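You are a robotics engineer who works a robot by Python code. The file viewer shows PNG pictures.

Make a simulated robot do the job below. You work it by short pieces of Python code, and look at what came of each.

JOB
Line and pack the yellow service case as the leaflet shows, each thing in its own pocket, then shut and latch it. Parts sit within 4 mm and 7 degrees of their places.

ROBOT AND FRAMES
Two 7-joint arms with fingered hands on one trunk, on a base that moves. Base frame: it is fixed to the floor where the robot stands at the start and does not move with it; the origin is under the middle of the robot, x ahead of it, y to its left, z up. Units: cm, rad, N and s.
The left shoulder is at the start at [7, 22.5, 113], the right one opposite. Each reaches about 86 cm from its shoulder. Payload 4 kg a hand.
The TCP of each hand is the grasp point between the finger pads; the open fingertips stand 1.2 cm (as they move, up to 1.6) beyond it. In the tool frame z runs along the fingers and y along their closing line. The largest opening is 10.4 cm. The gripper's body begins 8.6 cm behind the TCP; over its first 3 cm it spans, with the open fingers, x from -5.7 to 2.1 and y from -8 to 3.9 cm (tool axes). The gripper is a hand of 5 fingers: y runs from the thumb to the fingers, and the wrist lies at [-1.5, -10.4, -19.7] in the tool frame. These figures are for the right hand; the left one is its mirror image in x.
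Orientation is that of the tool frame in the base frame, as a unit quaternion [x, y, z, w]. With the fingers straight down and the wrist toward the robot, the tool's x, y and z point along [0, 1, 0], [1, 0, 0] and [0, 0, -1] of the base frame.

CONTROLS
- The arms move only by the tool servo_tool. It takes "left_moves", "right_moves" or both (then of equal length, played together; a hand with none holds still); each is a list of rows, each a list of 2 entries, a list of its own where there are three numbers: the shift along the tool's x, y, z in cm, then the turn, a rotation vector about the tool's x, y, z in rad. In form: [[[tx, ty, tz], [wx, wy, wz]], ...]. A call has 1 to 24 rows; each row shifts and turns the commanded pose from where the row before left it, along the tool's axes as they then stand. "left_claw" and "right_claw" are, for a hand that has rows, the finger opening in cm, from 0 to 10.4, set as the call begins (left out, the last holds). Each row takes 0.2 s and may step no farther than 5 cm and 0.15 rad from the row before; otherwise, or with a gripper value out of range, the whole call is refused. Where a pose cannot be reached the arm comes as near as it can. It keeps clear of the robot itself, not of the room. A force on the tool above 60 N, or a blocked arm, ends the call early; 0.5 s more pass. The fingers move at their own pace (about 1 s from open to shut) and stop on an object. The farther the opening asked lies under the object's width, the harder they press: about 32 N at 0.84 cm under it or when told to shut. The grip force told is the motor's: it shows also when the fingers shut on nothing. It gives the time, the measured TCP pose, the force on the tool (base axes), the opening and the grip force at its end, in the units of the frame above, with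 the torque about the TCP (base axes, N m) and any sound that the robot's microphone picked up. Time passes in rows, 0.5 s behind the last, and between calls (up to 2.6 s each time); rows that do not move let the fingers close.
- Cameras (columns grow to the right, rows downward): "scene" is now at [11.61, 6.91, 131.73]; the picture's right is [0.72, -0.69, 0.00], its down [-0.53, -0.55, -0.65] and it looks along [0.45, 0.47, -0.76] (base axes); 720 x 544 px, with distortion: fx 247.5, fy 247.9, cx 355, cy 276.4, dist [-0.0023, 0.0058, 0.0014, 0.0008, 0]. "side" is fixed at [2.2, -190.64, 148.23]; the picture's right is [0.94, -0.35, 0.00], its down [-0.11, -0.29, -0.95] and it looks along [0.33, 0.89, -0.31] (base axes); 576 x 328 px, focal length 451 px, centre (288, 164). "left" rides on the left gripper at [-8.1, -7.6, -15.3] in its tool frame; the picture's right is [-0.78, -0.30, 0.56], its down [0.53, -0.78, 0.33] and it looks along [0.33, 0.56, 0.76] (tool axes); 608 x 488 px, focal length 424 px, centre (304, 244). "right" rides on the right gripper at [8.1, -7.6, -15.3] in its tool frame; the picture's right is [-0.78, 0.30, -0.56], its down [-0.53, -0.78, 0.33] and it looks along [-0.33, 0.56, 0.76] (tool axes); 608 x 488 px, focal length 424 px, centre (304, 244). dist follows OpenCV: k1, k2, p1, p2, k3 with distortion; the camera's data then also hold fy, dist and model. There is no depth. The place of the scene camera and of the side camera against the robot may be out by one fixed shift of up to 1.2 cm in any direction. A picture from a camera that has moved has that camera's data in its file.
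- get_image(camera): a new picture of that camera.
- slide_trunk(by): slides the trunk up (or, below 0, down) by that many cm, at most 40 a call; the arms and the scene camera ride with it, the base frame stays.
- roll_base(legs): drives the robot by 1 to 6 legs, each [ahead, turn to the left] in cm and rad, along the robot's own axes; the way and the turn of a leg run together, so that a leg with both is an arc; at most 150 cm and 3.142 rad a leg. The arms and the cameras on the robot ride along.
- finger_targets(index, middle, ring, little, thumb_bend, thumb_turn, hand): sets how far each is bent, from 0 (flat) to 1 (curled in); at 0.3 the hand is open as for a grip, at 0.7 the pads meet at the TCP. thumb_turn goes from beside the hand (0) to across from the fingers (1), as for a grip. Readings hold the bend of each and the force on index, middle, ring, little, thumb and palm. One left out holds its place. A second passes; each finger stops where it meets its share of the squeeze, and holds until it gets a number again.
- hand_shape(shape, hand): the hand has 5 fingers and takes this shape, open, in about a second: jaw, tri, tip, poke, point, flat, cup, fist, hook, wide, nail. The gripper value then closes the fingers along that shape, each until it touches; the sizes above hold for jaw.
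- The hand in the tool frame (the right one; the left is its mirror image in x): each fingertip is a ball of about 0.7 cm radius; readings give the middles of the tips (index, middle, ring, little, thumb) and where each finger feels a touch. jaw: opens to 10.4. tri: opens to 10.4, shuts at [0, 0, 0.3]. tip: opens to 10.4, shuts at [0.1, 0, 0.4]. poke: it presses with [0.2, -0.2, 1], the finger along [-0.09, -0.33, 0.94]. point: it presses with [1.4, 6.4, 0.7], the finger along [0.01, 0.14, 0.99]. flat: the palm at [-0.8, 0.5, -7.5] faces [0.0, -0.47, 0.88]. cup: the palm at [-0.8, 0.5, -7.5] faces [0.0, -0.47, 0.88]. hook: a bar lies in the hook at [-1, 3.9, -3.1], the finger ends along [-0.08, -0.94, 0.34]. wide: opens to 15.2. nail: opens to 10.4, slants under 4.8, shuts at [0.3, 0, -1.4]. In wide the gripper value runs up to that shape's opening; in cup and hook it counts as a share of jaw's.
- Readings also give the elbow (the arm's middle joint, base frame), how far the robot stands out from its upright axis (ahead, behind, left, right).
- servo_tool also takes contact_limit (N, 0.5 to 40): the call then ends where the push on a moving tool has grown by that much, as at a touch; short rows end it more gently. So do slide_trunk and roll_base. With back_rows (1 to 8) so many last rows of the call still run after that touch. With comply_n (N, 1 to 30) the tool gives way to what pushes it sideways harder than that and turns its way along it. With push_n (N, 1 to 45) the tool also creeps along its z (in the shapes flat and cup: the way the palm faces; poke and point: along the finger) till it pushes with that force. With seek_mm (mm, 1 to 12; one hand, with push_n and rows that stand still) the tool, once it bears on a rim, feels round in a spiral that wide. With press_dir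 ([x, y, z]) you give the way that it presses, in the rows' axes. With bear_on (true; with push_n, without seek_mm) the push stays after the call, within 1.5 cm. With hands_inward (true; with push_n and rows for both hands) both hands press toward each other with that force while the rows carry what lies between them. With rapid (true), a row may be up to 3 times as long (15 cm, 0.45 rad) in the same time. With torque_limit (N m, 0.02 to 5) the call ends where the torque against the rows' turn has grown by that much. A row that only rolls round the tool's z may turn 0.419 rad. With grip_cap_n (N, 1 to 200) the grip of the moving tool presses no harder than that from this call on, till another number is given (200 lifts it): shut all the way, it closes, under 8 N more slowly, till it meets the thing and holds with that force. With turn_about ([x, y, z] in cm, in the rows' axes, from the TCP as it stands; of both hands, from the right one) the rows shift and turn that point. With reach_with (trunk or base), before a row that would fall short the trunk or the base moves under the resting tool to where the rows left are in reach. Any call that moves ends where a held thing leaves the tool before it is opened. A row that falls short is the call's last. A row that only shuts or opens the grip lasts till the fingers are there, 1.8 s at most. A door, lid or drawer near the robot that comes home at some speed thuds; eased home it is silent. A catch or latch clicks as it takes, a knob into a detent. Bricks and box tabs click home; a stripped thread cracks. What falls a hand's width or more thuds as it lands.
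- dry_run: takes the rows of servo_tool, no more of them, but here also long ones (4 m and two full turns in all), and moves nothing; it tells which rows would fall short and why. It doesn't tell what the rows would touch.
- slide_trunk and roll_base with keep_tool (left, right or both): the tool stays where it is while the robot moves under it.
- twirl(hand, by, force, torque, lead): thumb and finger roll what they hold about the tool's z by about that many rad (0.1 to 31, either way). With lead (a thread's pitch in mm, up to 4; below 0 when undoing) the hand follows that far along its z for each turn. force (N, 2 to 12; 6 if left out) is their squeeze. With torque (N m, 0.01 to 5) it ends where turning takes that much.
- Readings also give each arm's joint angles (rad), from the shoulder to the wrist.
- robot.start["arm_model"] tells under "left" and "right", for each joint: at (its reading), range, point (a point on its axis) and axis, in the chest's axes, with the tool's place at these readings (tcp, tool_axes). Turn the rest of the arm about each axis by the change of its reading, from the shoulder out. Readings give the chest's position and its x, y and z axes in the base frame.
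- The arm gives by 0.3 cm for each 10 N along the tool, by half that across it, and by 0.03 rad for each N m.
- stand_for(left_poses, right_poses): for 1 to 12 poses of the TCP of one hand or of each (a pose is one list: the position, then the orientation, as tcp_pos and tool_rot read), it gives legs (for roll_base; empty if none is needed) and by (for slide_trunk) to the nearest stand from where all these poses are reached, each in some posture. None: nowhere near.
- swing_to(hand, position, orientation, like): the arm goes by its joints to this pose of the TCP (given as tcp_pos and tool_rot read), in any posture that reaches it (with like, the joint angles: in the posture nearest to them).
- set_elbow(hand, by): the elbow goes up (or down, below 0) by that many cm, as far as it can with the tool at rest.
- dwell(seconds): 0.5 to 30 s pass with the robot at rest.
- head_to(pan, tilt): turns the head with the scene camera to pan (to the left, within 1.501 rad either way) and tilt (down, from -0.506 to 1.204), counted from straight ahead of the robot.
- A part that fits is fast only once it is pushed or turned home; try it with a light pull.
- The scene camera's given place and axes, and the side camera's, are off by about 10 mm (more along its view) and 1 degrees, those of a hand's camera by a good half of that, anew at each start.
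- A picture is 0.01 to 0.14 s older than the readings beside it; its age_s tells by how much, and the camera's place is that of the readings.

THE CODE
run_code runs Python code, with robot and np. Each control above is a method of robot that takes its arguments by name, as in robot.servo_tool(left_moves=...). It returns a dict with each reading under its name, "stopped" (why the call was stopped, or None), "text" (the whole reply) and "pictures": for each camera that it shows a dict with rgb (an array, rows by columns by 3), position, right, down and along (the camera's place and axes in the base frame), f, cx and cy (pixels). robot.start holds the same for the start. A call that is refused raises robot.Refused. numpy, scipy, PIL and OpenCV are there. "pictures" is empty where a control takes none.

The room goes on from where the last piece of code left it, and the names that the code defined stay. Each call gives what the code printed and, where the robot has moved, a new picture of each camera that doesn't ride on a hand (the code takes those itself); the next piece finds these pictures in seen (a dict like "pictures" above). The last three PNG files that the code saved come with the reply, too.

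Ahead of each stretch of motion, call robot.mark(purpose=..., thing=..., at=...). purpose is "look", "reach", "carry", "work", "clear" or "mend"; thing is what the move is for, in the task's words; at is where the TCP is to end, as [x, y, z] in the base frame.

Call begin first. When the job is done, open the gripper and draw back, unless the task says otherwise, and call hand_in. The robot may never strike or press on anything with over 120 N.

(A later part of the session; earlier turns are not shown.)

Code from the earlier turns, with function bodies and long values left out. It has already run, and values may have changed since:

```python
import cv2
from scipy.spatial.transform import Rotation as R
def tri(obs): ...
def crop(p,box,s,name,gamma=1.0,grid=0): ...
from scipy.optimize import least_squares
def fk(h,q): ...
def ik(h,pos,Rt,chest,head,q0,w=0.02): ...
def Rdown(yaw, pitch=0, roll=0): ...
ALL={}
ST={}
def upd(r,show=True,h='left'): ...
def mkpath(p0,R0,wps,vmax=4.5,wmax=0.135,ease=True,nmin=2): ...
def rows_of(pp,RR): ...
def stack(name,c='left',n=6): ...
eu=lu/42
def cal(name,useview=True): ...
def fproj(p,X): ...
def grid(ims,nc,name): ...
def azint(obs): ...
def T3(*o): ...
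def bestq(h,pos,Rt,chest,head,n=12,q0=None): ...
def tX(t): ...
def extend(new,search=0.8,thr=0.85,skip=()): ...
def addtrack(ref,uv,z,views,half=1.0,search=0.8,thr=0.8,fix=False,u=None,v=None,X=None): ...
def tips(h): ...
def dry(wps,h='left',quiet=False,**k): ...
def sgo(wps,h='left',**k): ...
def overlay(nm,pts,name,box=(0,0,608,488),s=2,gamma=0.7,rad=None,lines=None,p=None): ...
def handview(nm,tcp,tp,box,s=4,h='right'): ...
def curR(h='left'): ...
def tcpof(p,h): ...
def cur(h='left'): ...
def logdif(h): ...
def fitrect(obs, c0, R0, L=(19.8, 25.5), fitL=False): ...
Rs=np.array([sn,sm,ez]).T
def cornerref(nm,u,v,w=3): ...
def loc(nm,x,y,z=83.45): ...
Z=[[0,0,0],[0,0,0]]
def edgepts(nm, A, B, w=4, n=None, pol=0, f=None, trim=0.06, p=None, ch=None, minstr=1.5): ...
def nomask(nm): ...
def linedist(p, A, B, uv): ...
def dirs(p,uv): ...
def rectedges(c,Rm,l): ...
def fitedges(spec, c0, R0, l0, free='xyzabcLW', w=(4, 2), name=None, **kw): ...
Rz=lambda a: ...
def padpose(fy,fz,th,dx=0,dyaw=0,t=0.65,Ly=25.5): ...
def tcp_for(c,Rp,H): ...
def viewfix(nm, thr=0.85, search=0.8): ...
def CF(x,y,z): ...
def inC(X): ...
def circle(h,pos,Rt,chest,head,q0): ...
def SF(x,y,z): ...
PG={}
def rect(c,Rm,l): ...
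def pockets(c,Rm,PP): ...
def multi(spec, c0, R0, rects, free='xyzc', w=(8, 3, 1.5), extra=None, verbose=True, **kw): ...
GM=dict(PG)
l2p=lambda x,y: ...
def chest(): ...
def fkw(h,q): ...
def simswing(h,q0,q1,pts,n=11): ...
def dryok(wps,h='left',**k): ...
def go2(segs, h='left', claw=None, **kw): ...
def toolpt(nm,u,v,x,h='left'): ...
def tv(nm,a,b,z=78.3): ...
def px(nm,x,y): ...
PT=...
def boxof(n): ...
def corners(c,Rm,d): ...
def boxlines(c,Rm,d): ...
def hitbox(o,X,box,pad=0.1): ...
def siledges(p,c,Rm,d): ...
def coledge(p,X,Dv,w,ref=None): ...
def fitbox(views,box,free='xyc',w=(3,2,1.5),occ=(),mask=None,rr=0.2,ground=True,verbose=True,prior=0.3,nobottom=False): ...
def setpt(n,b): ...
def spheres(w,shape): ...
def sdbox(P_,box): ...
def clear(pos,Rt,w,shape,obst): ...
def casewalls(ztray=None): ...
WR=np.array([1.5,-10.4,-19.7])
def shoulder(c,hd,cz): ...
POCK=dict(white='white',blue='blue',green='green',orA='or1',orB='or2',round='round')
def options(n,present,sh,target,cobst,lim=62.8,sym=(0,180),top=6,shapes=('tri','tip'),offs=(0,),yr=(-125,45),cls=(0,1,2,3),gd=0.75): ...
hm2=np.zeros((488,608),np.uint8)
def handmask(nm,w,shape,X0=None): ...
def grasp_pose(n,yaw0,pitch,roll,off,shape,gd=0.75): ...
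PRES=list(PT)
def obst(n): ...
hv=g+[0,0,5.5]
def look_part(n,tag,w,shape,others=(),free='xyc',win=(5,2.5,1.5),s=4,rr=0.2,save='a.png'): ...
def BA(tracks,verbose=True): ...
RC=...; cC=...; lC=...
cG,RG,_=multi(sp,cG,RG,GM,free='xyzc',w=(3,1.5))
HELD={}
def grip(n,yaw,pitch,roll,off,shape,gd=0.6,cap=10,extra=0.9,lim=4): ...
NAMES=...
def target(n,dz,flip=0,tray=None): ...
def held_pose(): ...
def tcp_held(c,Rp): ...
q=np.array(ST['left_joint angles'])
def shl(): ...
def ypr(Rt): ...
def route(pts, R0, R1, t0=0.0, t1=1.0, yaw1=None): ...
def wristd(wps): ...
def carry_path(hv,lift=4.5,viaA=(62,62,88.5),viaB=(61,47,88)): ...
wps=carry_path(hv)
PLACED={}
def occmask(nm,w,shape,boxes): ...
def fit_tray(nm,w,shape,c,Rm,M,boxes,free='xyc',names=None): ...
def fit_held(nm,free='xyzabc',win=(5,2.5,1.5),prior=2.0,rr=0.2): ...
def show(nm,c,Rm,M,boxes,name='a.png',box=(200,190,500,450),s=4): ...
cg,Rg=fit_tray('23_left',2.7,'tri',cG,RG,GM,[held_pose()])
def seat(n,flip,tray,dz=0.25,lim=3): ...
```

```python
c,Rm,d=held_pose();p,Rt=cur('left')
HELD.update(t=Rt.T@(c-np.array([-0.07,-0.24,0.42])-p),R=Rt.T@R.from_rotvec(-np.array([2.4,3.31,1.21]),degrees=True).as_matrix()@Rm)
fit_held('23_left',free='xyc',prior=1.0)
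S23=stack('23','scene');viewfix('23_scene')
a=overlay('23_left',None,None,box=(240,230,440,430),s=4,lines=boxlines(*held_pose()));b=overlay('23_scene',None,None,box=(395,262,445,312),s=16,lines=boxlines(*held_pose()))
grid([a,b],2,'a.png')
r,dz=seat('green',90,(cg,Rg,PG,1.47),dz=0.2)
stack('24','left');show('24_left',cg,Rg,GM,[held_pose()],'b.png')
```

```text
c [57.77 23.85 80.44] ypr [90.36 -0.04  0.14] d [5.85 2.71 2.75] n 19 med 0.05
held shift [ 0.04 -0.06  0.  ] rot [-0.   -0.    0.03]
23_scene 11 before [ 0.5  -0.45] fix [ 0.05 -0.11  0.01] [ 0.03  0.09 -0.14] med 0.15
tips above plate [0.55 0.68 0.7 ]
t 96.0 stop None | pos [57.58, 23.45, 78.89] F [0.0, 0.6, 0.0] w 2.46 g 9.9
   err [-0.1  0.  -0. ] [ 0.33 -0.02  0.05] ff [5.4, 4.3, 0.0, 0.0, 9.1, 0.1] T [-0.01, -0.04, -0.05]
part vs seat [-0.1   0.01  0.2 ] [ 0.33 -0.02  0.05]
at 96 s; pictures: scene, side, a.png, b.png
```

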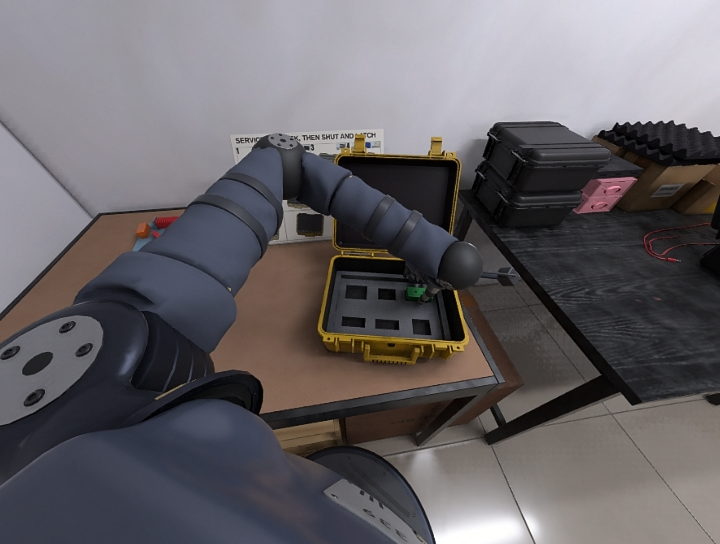

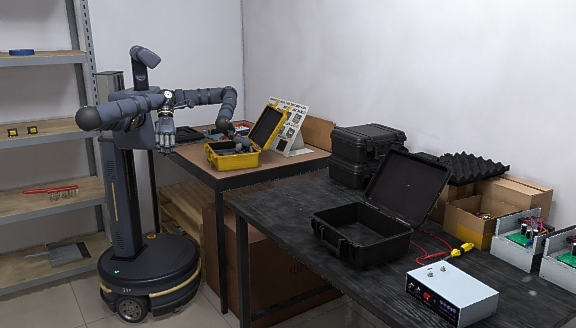

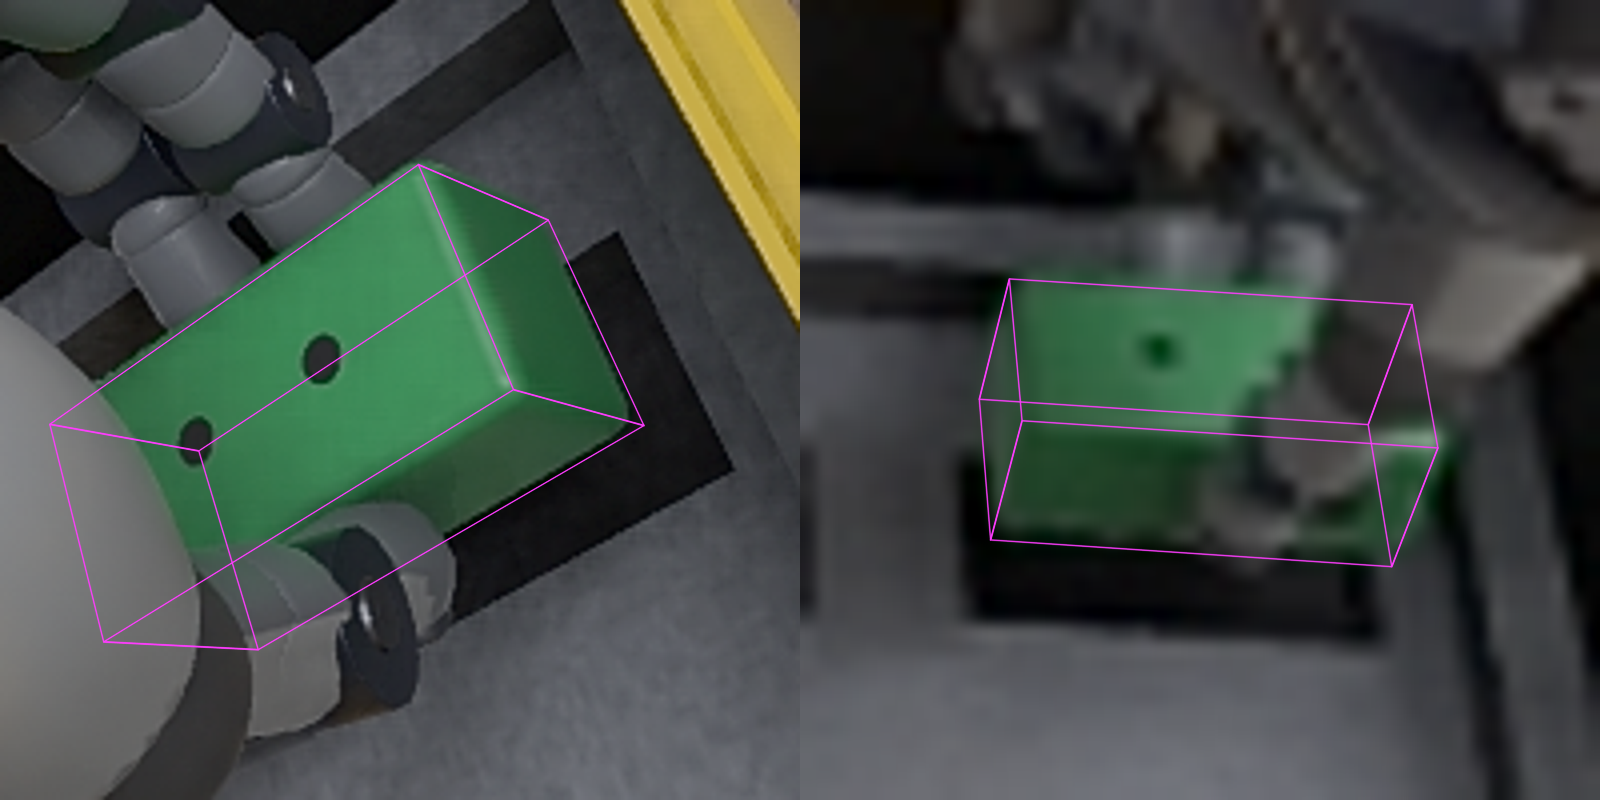

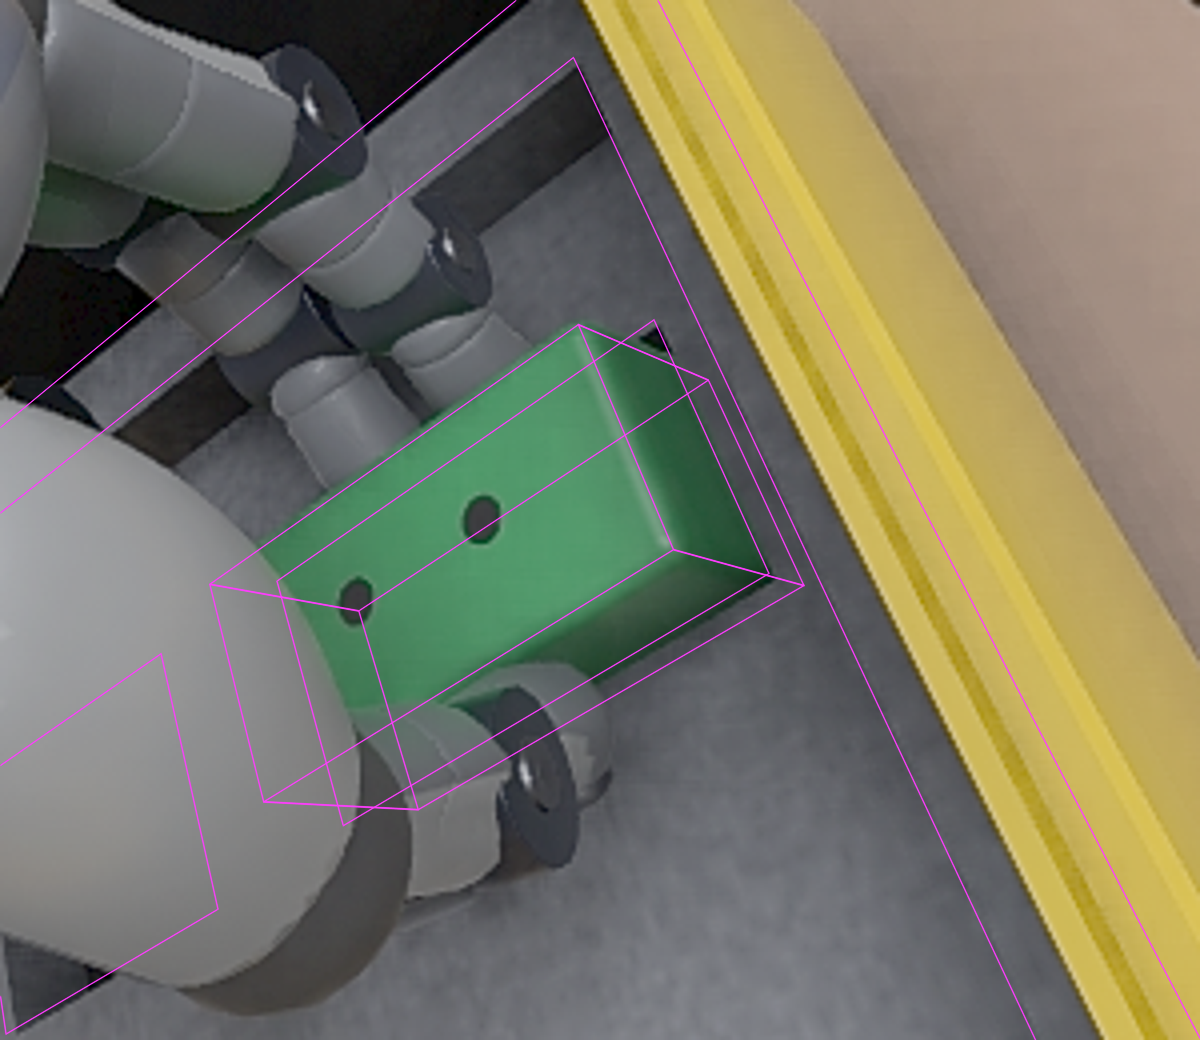

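```python
def release(n,wopen,up=7.5,dxy=(0,0)):
    p,Rt=cur('left');PLACED[n]=held_pose()
    tg=p+[dxy[0],dxy[1],up]
    robot.mark(purpose="clear",thing=NAMES[n],at=tg.tolist())
    rows=[Z]+rows_of(*mkpath(p,Rt,[(p+[0,0,2.2],Rt)],vmax=1.3,ease=False))+rows_of(*mkpath(p+[0,0,2.2],Rt,[(tg,Rt)],vmax=3,ease=False))
    t=robot.dry_run(left_moves=rows)['text'];assert 'every row' in t,t
    r=upd(robot.servo_tool(left_moves=rows,left_claw=wopen));print([l for l in r['text'].split('\n') if 'sound' in l]);HELD.clear();return r
release('green',3.4,dxy=(0,3))
stack('25','left')
c,Rm,d=PLACED['green']
b=fitbox(['25_left'],(c-[0,0,0.3],Rm,d),free='xyc',mask=handmask('25_left',3.4,'tri'),nobottom=True,ground=False)
sp={'21_left':{n:[0,1,2,3] for n in('white','blue','or1','or2','green')},'23_left':{'green':[1,2],'white':[2,3],'rim':[1]},'24_left':{'green':[1,2],'rim':[1]},'22_scene':{n:[0,1,2,3] for n in PG}}
cG,RG,_=multi(sp,cG,RG,GM,free='xyzc',w=(4,2,1.5));print(inC(cG))
show('25_left',cG,RG,GM,[b],box=(260,170,608,488))
lTL=tri([(cal('0_left'),84,90),(cal('3_left'),154.5,100.5),(cal('5_left'),344,35)])[0];lBL=tri([(cal('3_left'),353,226),(cal('22_left'),279,158),(cal('5_left'),599,174)])[0];print(lTL,lBL)
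lv=lBL-lTL;ev_=lv/np.linalg.norm(lv);ln=np.cross(ev_,eu);ln/=np.linalg.norm(ln)
FIX={'leaflet':(lTL+lv/2+eu*21.2-ln*4,np.array([ev_,eu,ln]).T,np.array([np.linalg.norm(lv),42.4,8.0])),
     'table':(np.array([70,60,74.4]),np.eye(3),np.array([140,140,2.]))}
lt=T3(('5_right',415,50),('15_scene',403,179),('22_scene',335,154));print('lid top',lt,inC(lt[0]))
```

```text
t 98.3 stop None | pos [57.41, 26.53, 86.26] F [0.6, -0.6, 1.0] w 3.35 g 0.1
[]
  c [57.44 23.57 77.56] ypr [90.36 -0.02 -0.33] d [5.85 2.71 2.75] n 17 med 0.07
centre [53.02 31.25 79.14] ypr [0.27 0.   0.  ] extra []
    21_l/whi0:-0.4 21_l/whi1:-0.0 21_l/whi2:-0.2 21_l/whi3:-0.6 21_l/blu0:-0.5 21_l/blu1:-0.5 21_l/blu2:-0.1 21_l/blu3:-0.0 21_l/or10:-0.1 21_l/or11:-0.1 21_l/or12:-0.5 21_l/or13:-0.7 21_l/or20:-0.1 21_l/or21:-0.5 21_l/or22:-0.4 21_l/or23:-0.6 21_l/gre0:-0.4 21_l/gre1:-0.1 21_l/gre2:-0.1 21_l/gre3:0.2 23_l/gre1:0.1 23_l/gre2:0.3 23_l/whi2:0.3 23_l/whi3:0.1 23_l/rim1:-0.0 24_l/gre1:-0.7 24_l/gre2:-1.3 24_l/rim1:-0.7 22_s/whi0:-0.1 22_s/whi1:0.5 22_s/whi2:-0.0 22_s/whi3:-0.3 22_s/blu0:0.0 22_s/blu1:0.1 22_s/blu2:0.0 22_s/blu3:-0.4 22_s/gre0:-0.1 22_s/gre1:0.2 22_s/gre2:-0.2 22_s/gre3:-0.1 22_s/or10:0.2 22_s/or11:0.5 22_s/or12:-0.2 22_s/or13:-0.3 22_s/or20:0.2 22_s/or21:0.4 22_s/or22:-0.2 22_s/or23:-0.6 22_s/rou0:0.2 22_s/rou1:0.2 22_s/rou2:-0.1 22_s/rou3:-0.3
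[-0.02  0.18 79.14]
[ 89.12  75.69 101.17] [74.71 72.23 75.02]
lid top (array([ 75.1 ,  45.23, 103.08]), [0.04, 0.08, 0.06]) [ 22.23  13.89 103.08]
at 98 s; pictures: scene, side, a.png
```

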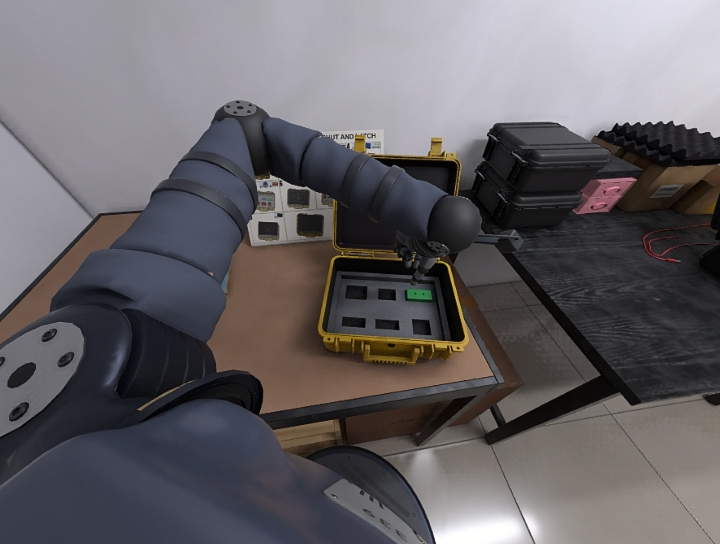

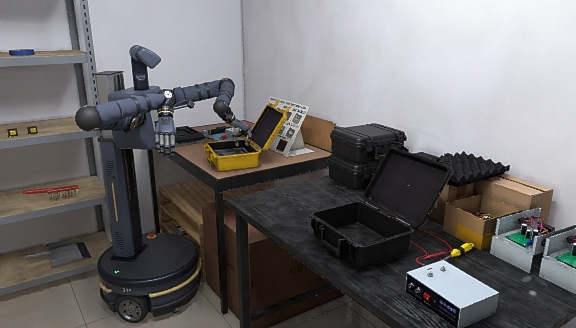

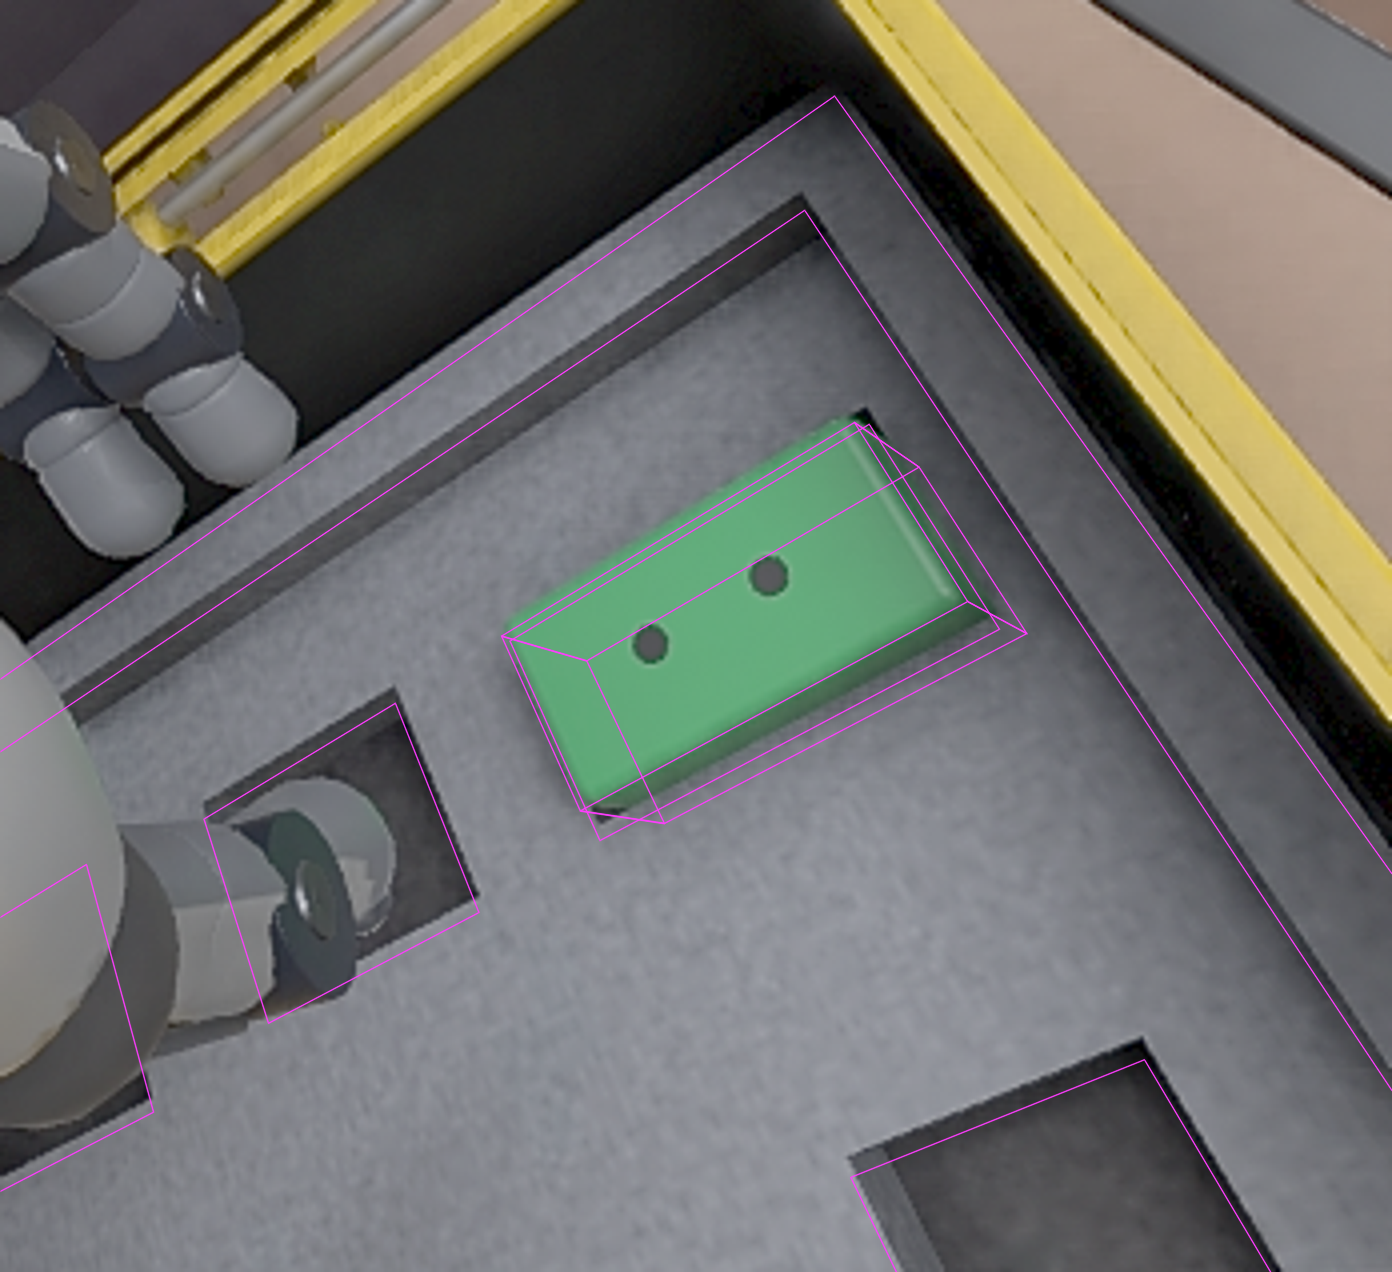

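```python
la=np.radians(28.8);lu_=RC@np.array([np.sin(la),0,np.cos(la)]);lb_=RC@np.array([np.cos(la),0,-np.sin(la)])
FIX['lid']=(CF(11.6,0,83.8)+lu_*13+lb_*1.6,np.array([lb_,RC[:,1],lu_]).T,np.array([3.6,29,27.]))
FIX['stack']=(np.array([33.5,90,78.]),Rs,np.array([20.5,26,4.6]))
BODY=np.array([(-8.5,-8.3,-16.3,2.4),(-5.5,-8,-15.5,1.5),(-2.5,-7.5,-15,1.5),(0,1.5,-9.5,2.4),(3.3,1.5,-9.5,2.4),(0,-1.5,-11,2.6),(3,-1.5,-11,2.6),(1.5,-5,-13,3.5),(1.5,-7.5,-16,3.7),(1.5,-10.4,-19.7,4.2)])
def allobst(skip=()):
    o=dict(FIX);o.update(casewalls(cG[2]));o.update({k:boxof(k) for k in PRES});o.update({'p_'+k:b for k,b in PLACED.items()})
    return {k:v for k,v in o.items() if k not in skip}
def check(wps,w,shape,skip=(),arm=True,start=None):
    pp,RR=mkpath(*(start or cur('left')),wps,vmax=2,wmax=0.07);S_=np.vstack([spheres(w,shape),BODY])
    if HELD: S_=np.vstack([S_,np.c_[corners(HELD['t'],HELD['R'],HELD['d']),np.zeros(8)]])
    O=allobst(skip);best={};q=np.array(ST['left_joint angles']);ch,hd=chest()
    for i,(a,b) in enumerate(zip(pp,RR)):
        P_=S_[:,:3]@b.T+a;rad=S_[:,3]
        if arm and i%3==0:
            q,e,pt=ik('left',a,b,ch,hd,q,w=0.05);P_=np.vstack([P_,pt[3]+np.linspace(0,1,6)[:,None]*(pt[5]-pt[3])]);rad=np.r_[rad,np.linspace(5.5,4,6)]
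        for n,bx in O.items():
            d=sdbox(P_,bx)-rad;k=d.argmin()
            if n not in best or d[k]<best[n][0]: best[n]=(round(d[k],2),i*100//(len(pp)-1),int(k))
    print('wrist',wristd(wps) if start is None else '','| nearest',sorted([(float(v[0]),n,'%d%%'%v[1]) for n,v in best.items()])[:5])
def reach_path(hv,viaA=(64,63,88.5),viaB=(61,47,88),viaC=None,yaw1=None,over=3):
    p,Rt=cur('left')
    pts=[p]+[v for v in(viaB,viaA,viaC) if v is not None]+[hv[0]+[-1.5,-1,over],hv[0]]
    return route(pts,Rt,hv[1],t0=0.6,yaw1=yaw1)
for roll in(-10,-15,-20):
    g,Rt,wd=grasp_pose('white',49,0,roll,0,'tri',0.6);hv=(g+[0,0,4.5],Rt)
    wps=reach_path(hv,viaC=(75,82,88));check(wps+[(g,Rt)],wd+0.9,'tri',skip=('white',))
    HELD.update(t=Rt.T@(boxof('white')[0]-g),R=Rt.T@boxof('white')[1],d=boxof('white')[2])
    t_=tcp_held(*target('white',0.2,-90));print(ypr(t_[1]),clear(*t_,wd+0.5,'tri',casewalls(cG[2])),np.linalg.norm(t_[0]+t_[1]@WR-shl()));HELD.clear()
```

```text
wrist (np.float64(27.5), np.float64(58.6), 19) | nearest [(0.67, 'blue', '100%'), (1.19, 'lid', '26%'), (1.47, 'leaflet', '100%'), (1.56, 'table', '100%'), (2.26, 'rcoil', '100%')]
[  0.27   0.   -10.  ] (np.float64(-0.09297963125320585), 'tB') 26.612724239378974
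wrist (np.float64(27.3), np.float64(58.2), 19) | nearest [(0.52, 'blue', '100%'), (1.2, 'lid', '26%'), (1.41, 'table', '100%'), (1.9, 'rcoil', '100%'), (2.45, 'orA', '100%')]
[  0.27   0.   -15.  ] (np.float64(-0.5189083355539117), 'wL') 26.163579035243483
wrist (np.float64(27.2), np.float64(57.9), 19) | nearest [(0.38, 'blue', '100%'), (1.21, 'lid', '26%'), (1.26, 'table', '100%'), (1.61, 'rcoil', '100%'), (2.01, 'orA', '100%')]
[  0.27   0.   -20.  ] (np.float64(-0.9348913354523908), 'wL') 25.896998743640946
at 98 s; pictures: none, as the robot has not moved
```

```python
g,Rt,wd=grasp_pose('white',49,0,-10,-0.3,'tri',0.6);hv=(g+[0,0,4.5],Rt)
wps=reach_path(hv,viaB=(60,46,88.5),viaA=(63,63,89),viaC=(74.5,83,88));check(wps+[(g,Rt)],wd+0.9,'tri',skip=('white',))
robot.mark(purpose="reach",thing="white plug",at=hv[0].tolist())
r=sgo(wps,claw=wd+0.9,vmax=4.6)
look_part('white','26',wd+0.9,'tri')
crop(ALL['26_left'],(0,0,608,488),2,'b.png',0.7)
```

```text
wrist (np.float64(26.6), np.float64(58.7), 19) | nearest [(0.94, 'blue', '100%'), (1.19, 'leaflet', '100%'), (1.56, 'table', '100%'), (2.18, 'lid', '26%'), (2.47, 'rcoil', '100%')]
t 102.5 stop None | pos [84.81, 87.94, 82.65] F [0.2, -0.1, 0.3] w 4.65 g 0.1
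   err [-0.21  0.07 -0.21] [-0.24  0.17 -0.  ] q [ 1.85  1.52 -2.04  1.    1.22 -0.92  1.1 ] elb [43.88, 81.13, 106.29] chest z 106.07
  c [84.79 87.89 77.26] ypr [-40.2   0.    0. ] d [4.97 3.93 2.68] n 52 med 0.20
white moved by [-0.19 -0.1   0.72]
at 103 s; pictures: scene, side, a.png, b.png
```

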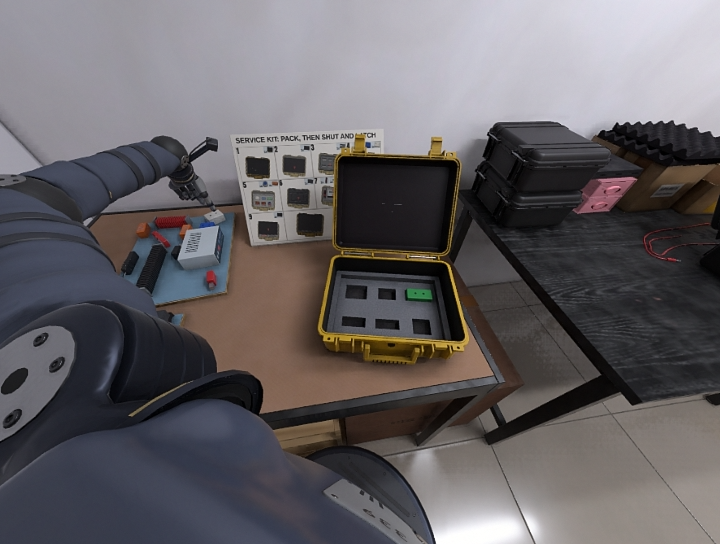

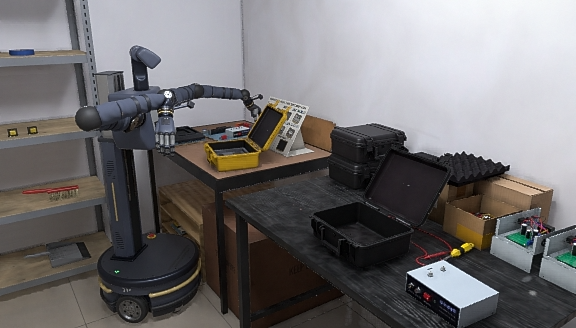

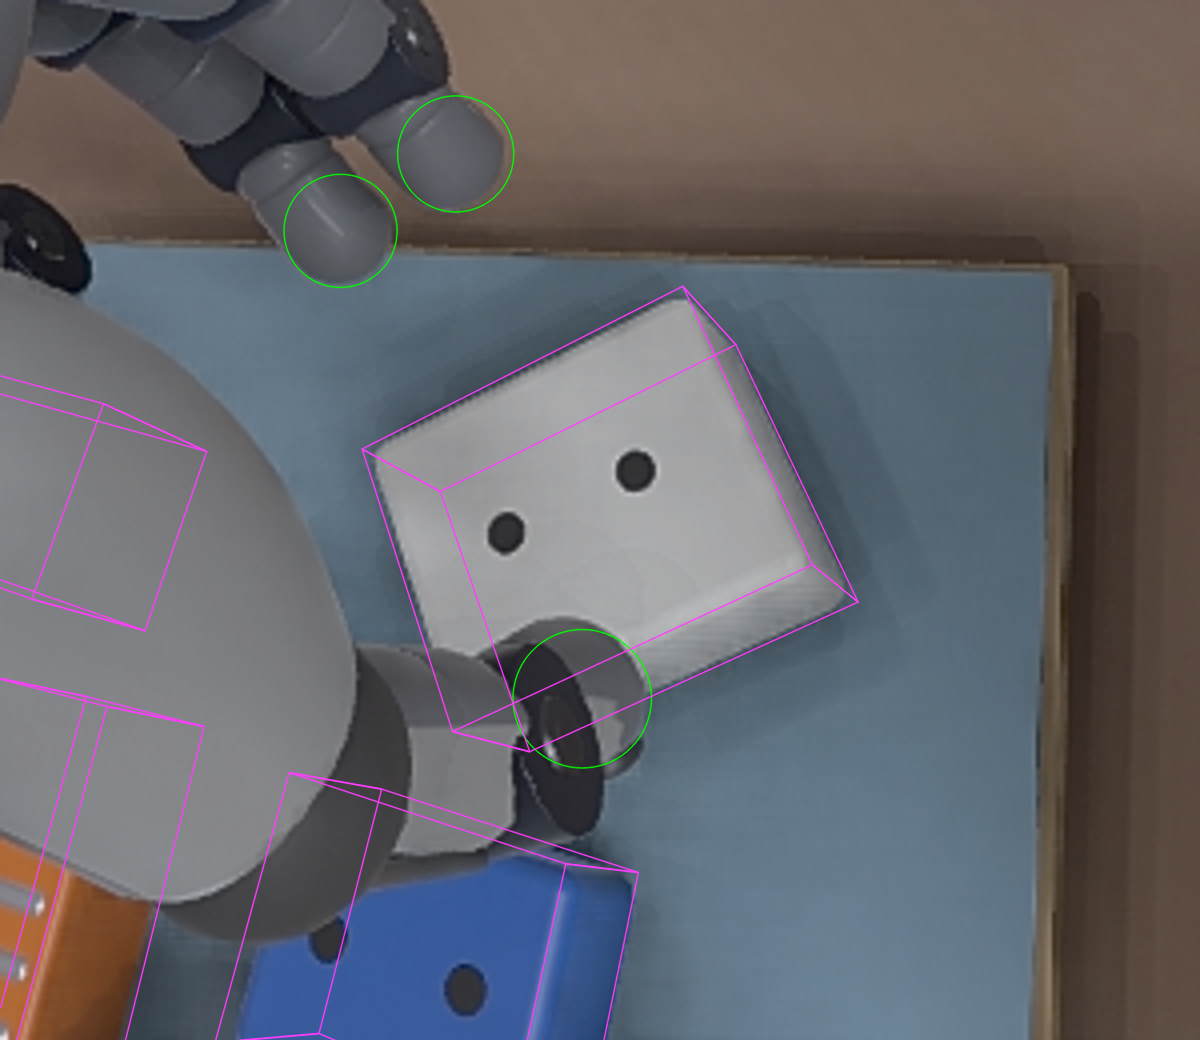

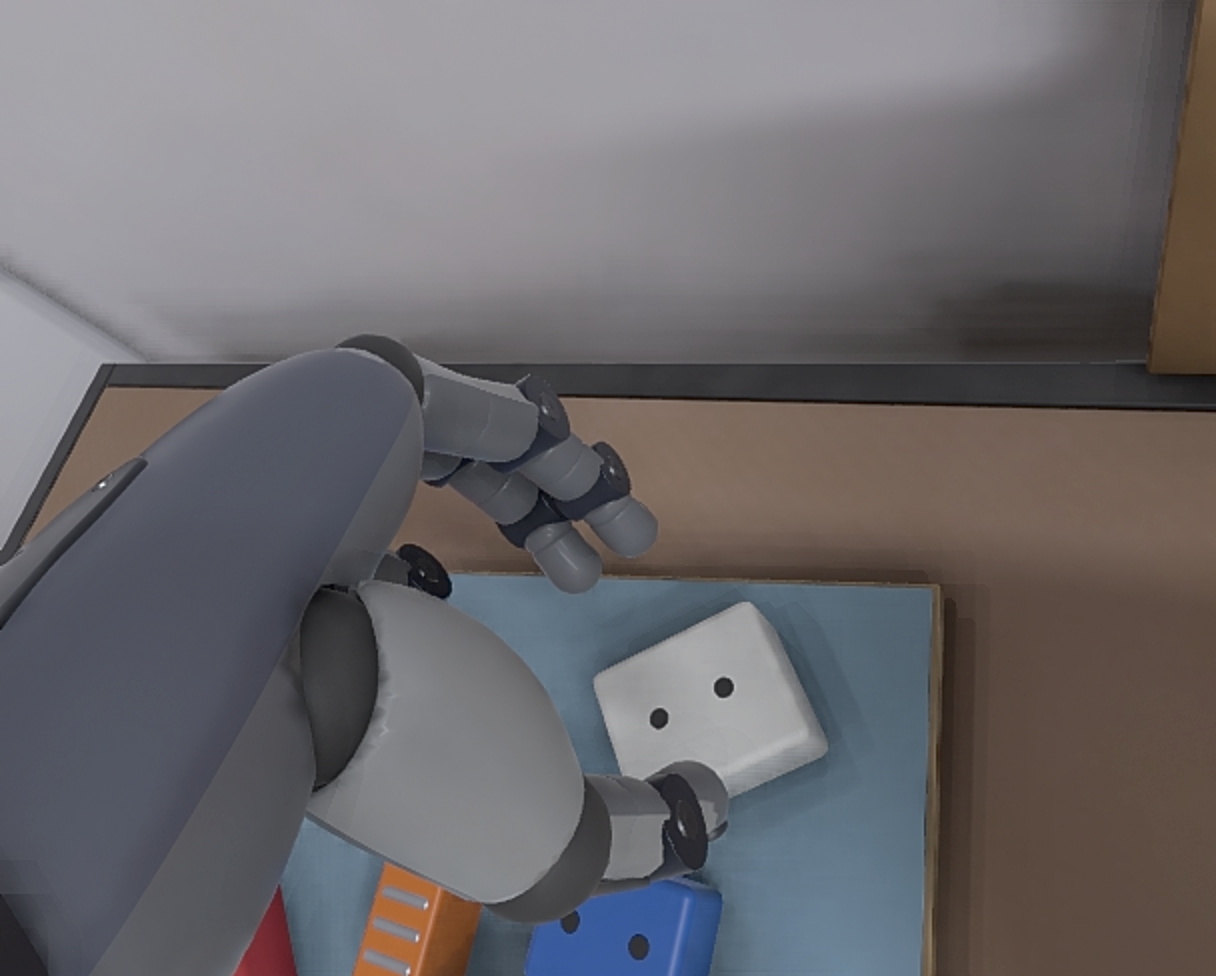

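```python
PT['white'][3:6]=[4.78,3.77,2.72];PT['blue'][3:6]=[3.78,2.97,2.72]
for k in('orA','orB'): PT[k][3:6]=[4.75,2.0,2.65]
for k in('white','blue','orA'):
    fitbox(['26_left','5_left','15_left'],boxof(k),free='xyzcH',ground=False,occ=list(obst(k).values()),prior=0.3)
b=fitbox(['26_left'],boxof('white'),free='xyc',mask=handmask('26_left',4.7,'tri'));setpt('white',b)
ok=grip('white',49,0,-10,-0.3,'tri');print(ok)
if ok:
    PRES.remove('white');p,Rt=cur('left');hv=tcp_held(*target('white',1.47+1.3,-90))
    top=hv[0]+[1.2,1.5,6.3]
    wps=route([p,p+[-0.3,0.5,5],(74.5,83,88),(63,63,89),(60,47,88.5),top,hv[0]],Rt,hv[1],t0=1.0)
    check(wps,3.7,'tri')
    dry(wps)
```

```text
c [84.81 87.83 77.34] ypr [-40.42   0.     0.  ] d [4.78 3.77 3.08] n 92 med 0.23
  c [79.17 87.45 77.1 ] ypr [-76.98   0.     0.  ] d [3.78 2.97 2.9 ] n 29 med 0.11
  c [76.69 93.16 77.25] ypr [19.04  0.    0.  ] d [4.75 2.   2.78] n 43 med 0.32
  c [84.89 87.88 77.28] ypr [-40.36   0.     0.  ] d [4.78 3.77 2.72] n 32 med 0.03
clearance (np.float64(1.0865061300360253), 'blue')
t 104.8 stop None | pos [85.12, 87.65, 78.21] F [-0.4, 0.2, -0.7] w 4.65 g 0.0
   err [-0.07 -0.1  -0.02] [-0.16  0.2   0.05] ff [0.0, 0.0, 0.0, 0.1, 0.0, 0.1] T [-0.01, 0.0, 0.0]
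t 106.1 stop None | pos [85.14, 87.64, 78.22] F [0.1, -0.1, 0.3] w 3.66 g 9.6
  ff [4.9, 4.7, 0.1, 0.0, 9.8, 0.1] tips [[-0.82, 2.49, 0.43], [0.92, 2.48, 0.35], [-0.01, -2.53, 0.25]] [[-0.78, 2.05, 0.4], [0.87, 1.94, 0.39], None, None, [-0.07, -2.03, 0.31]]
True
wrist (np.float64(25.3), np.float64(58.5), 20) | nearest [(0.52, 'table', '0%'), (0.82, 'wB', '100%'), (0.85, 'wL', '100%'), (1.04, 'leaflet', '0%'), (1.21, 'blue', '0%')]
20 rows: every row is in reach
at 106 s; pictures: scene, side
```

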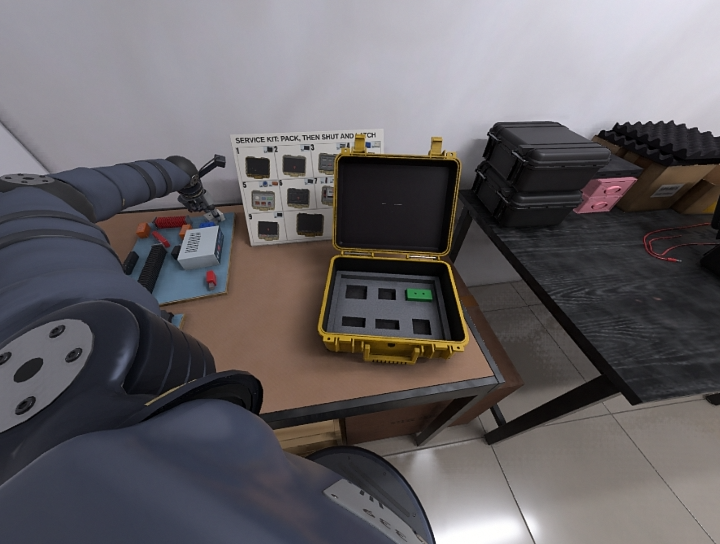

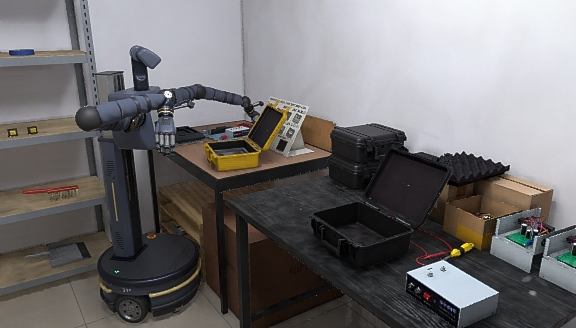

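```python
def carry(n,hv,pts,ztop=87.3,lift=5,yaw1=None,w=None,run=True,t1=1.0):
    p,Rt=cur('left');top=np.array([hv[0][0],hv[0][1],max(ztop,hv[0][2]+2)])
    up=p+[0,0,lift]
    a0=ypr(Rt);a1=ypr(hv[1])
    if yaw1 is not None: a1[0]+=360*np.round((yaw1-a1[0])/360)
    P_=[up]+[np.array(x,float) for x in pts]+[top];s=np.r_[0,np.cumsum([np.linalg.norm(b-a) for a,b in zip(P_[:-1],P_[1:])])];s/=s[-1]
    wps=[(x,Rdown(*(a0+min(1,u/t1)*(a1-a0)))) for x,u in zip(P_,s)];wps[0]=(up,Rt);wps[-1]=(top,hv[1])
    check(wps+[hv],HELD['wd'],HELD['shape'],skip=('table',))
    r1=rows_of(*mkpath(p,Rt,[(p+[0,0,1.5],Rt)],vmax=2,ease=False,nmin=1))
    r2=rows_of(*mkpath(p+[0,0,1.5],Rt,wps,vmax=4.7,wmax=0.14))
    dz=top[2]-hv[0][2];r3=[[(hv[1].T@[0,0,-dz*k]).tolist(),[0,0,0]] for k in(0.4,0.4,0.2)]
    rows=r1+r2+r3;print(len(rows),'rows')
    rr=rows if len(rows)<=24 else rows_of([p]+[x[0] for x in wps]+[hv[0]],[Rt]+[x[1] for x in wps]+[hv[1]])
    t=robot.dry_run(left_moves=rr)['text']
    if 'every row is in reach' not in t: print(t);raise RuntimeError('reach')
    if not run: return
    robot.mark(purpose="carry",thing=NAMES[n],at=hv[0].tolist())
    k=len(rows) if len(rows)<=24 else min(24,len(rows)-3)
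    for part in(rows[:k],rows[k:]):
        if part:
            r=upd(robot.servo_tool(left_moves=part))
            if r['stopped']: raise RuntimeError('stopped')
    print('   err',cur('left')[0]-hv[0],'q',np.array(r['left_joint angles']),'elbow',r['left_elbow'],'ff',r['left_finger forces'])
def hoverfit(tag,tray='G',free='xyc',rr=0.2,win=(5,2.5,1.5)):
    stack(tag,'left');nm=tag+'_left';c_,R_,M=(cG,RG,GM) if tray=='G' else (cD,RD,DM)
    fit_held(nm,free=free,prior=1.0,rr=rr,win=win)
    cg,Rg=fit_tray(nm,HELD['wd'],HELD['shape'],c_,R_,M,[held_pose()]+list(PLACED.values()))
    show(nm,cg,Rg,M,[held_pose()]);return cg,Rg
carry('white',hv,[(74.5,83,88),(63,63,89),(60,47,88.5)])
cg,Rg=hoverfit('27')
```

```text
wrist (np.float64(25.1), np.float64(58.5), 20) | nearest [(0.78, 'wB', '100%'), (0.85, 'wL', '100%'), (1.04, 'leaflet', '0%'), (1.2, 'blue', '0%'), (1.58, 'tL', '100%')]
21 rows
t 110.9 stop None | pos [57.45, 38.63, 81.01] F [0.3, 0.6, 0.3] w 3.59 g 10.1
   err [ 0.08  0.03 -0.35] q [ 1.75  1.18 -2.02  2.44  0.71 -1.38  2.  ] elbow [51.62, 73.26, 107.87] ff [4.5, 4.5, 0.0, 0.1, 9.1, 0.0]
  c [57.49 38.73 79.97] ypr [-88.9    0.24   0.17] d [4.78 3.77 2.72] n 24 med 0.07
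held shift [-0.07 -0.04  0.  ] rot [0.   0.   0.82]
tray shift [-0.02 -0.04  0.  ] yaw -0.05
at 111 s; pictures: scene, side, a.png
```

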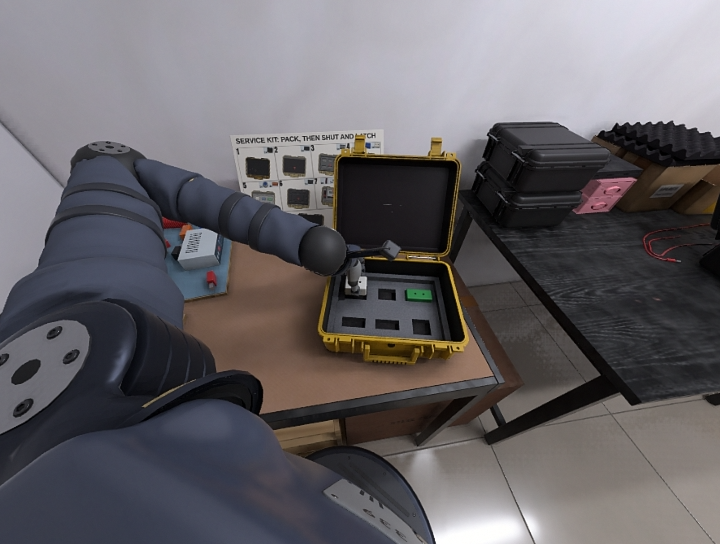

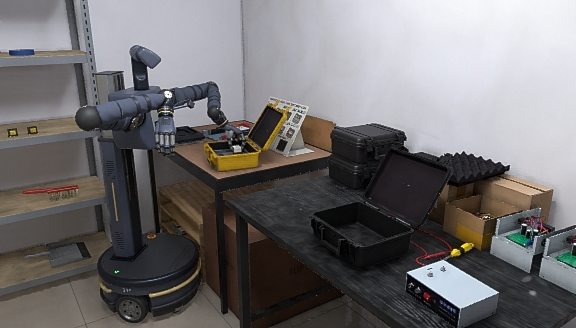

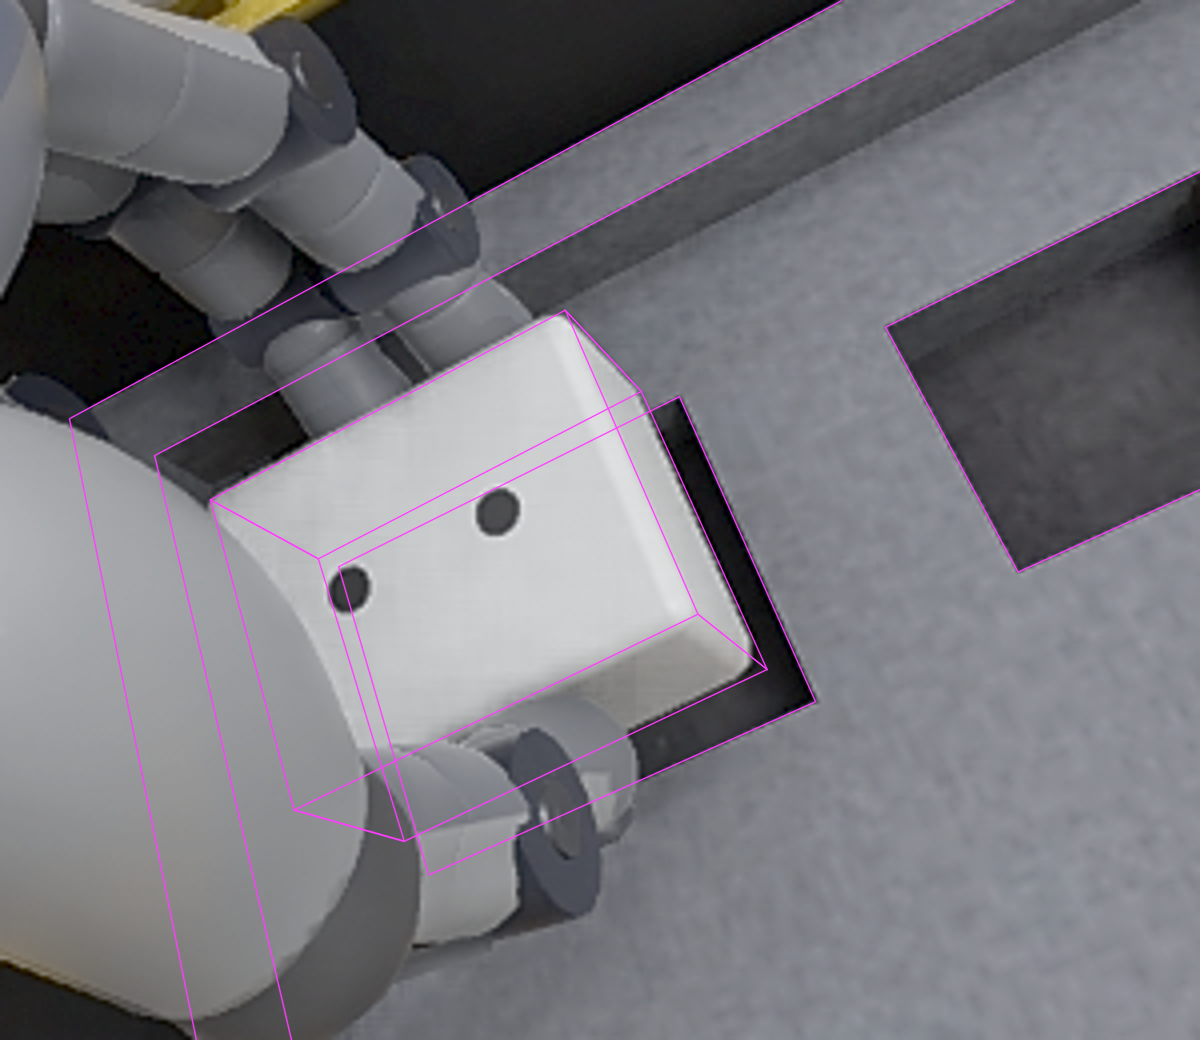

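```python
import inspect
print(HELD)
print(cg,ypr(Rg))
```

```text
{'n': 'white', 't': array([0.38, 0.05, 0.89]), 'R': array([[-0.98,  0.01, -0.17],
       [ 0.01,  1.  , -0.  ],
       [ 0.17, -0.01, -0.98]]), 'd': array([4.78, 3.77, 2.72]), 'wd': np.float64(3.77), 'shape': 'tri'}
[53.   31.21 79.14] [90.22 -0.    0.  ]
at 111 s; pictures: none, as the robot has not moved
```

```python
r,dz=seat('white',-90,(cg,Rg,PG,1.47),dz=0.2)
print(r['text'])
```

```text
tips above plate [0.86 0.49 0.78]
t 112.8 stop stopped in row 7 (left hand): the force on the tool changed by as much as was asked; the commanded pose now lies on the row's line, as far along as the tool got | pos [57.42, 38.52, 79.25] F [0.3, 0.3, 0.2] w 3.58 g 10.1
   err [-0.02 -0.16  0.47] [ 0.13 -0.08  0.04] ff [4.3, 7.0, 0.0, 0.7, 9.2, 0.1] T [0.04, -0.06, -0.01]
part vs seat [-0.02 -0.16  0.67] [ 0.13 -0.08  0.04]
time_s: 112.8
left_tcp_pos: [57.42, 38.52, 79.25]
left_tool_rot: [0.707, 0.702, -0.061, 0.058]
left_contact_force: [0.3, 0.3, 0.2]
left_ft_torque: [0.04, -0.06, -0.01]
left_gripper_width: 3.58
left_finger_force: 10.1
left_shape: tri
left_bend: [0.56, 0.57, 1.0, 1.0, 0.56, 1.0]
left_finger forces: [4.3, 7.0, 0.0, 0.7, 9.2, 0.1]
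left_fingertips: [[-0.95, 2.5, 0.33], [0.79, 2.44, 0.4], [2.61, -0.38, -6.45], [3.66, -0.68, -7.09], [-0.05, -2.45, 0.27]]
left_touch: [[-0.86, 1.98, 0.37], [0.78, 1.96, 0.46], -, [5.2, 1.22, -5.34], [-0.14, -2.05, 0.3]]
left_joint angles: [1.695, 1.171, -2.037, 2.416, 0.654, -1.353, 2.007]
left_elbow: [51.92, 73.11, 107.21]
right_tcp_pos: [18.24, -13.47, 97.05]
right_tool_rot: [0.997, -0.077, -0.003, -0.003]
right_contact_force: [0.5, -0.6, 0.2]
right_ft_torque: [0.01, 0.03, -0.04]
right_gripper_width: 4.39
right_finger_force: 0.0
right_shape: jaw
right_bend: [0.52, 0.52, 0.53, 0.53, 0.54, 1.0]
right_finger forces: [0.1, 0.0, 0.1, 0.0, 0.0, 0.1]
right_fingertips: [[0.58, 3.04, 0.42], [-1.19, 3.0, 0.41], [-2.82, 3.0, 0.0], [-4.29, 3.19, -1.23], [0.04, -3.09, 0.33]]
right_joint angles: [2.693, 1.368, -2.32, 2.4, -1.749, 2.011, -1.126]
right_elbow: [-10.0, -14.73, 112.73]
left joints allow a turn about the tool's z of: [1.047, -1.222]
trunk travel left (down, up): [-55.7, 38.3]
robot x, y, heading: [6.9, 38.39, -0.528]
stands out: [48.8, 27.0, 59.1, 61.8]
chest position: [7.06, 38.32, 106.23]
chest axes: [[0.8672, -0.4979, 0.0], [0.4979, 0.8672, 0.0001], [-0.0001, -0.0001, 1.0]]
head pan, tilt: [0.6, 0.848]
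stopped in row 7 (left hand): the force on the tool changed by as much as was asked; the commanded pose now lies on the row's line, as far along as the tool got
at 113 s; pictures: scene, side
```

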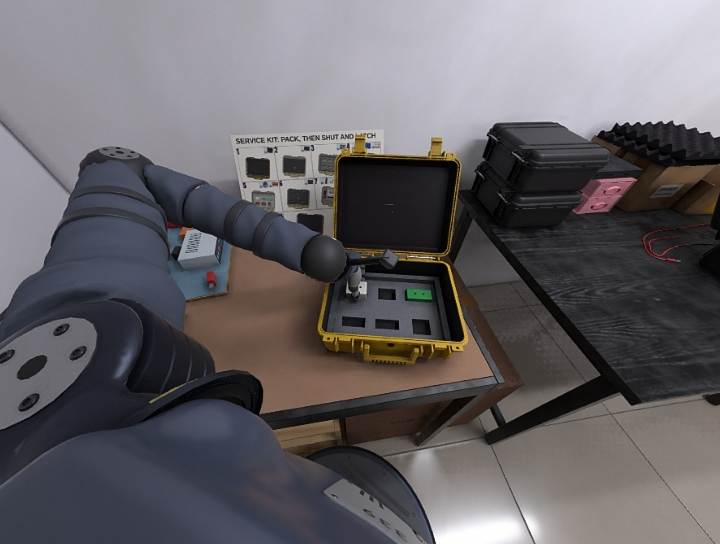

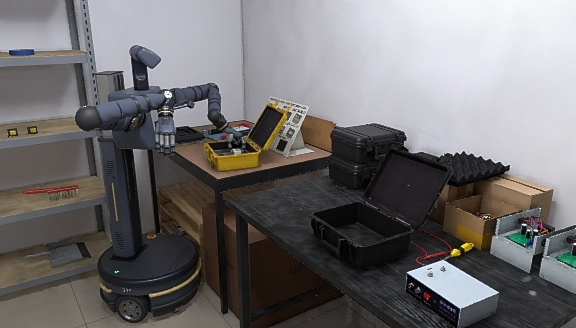

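```python
stack('28','left')
show('28_left',cg,Rg,GM,[held_pose()])
p,Rt=cur('left')
print(inC(p+Rt@np.array([5.2,1.22,-5.34])))
```

```text
[ 5.8  13.2  83.52]
at 113 s; pictures: a.png
```

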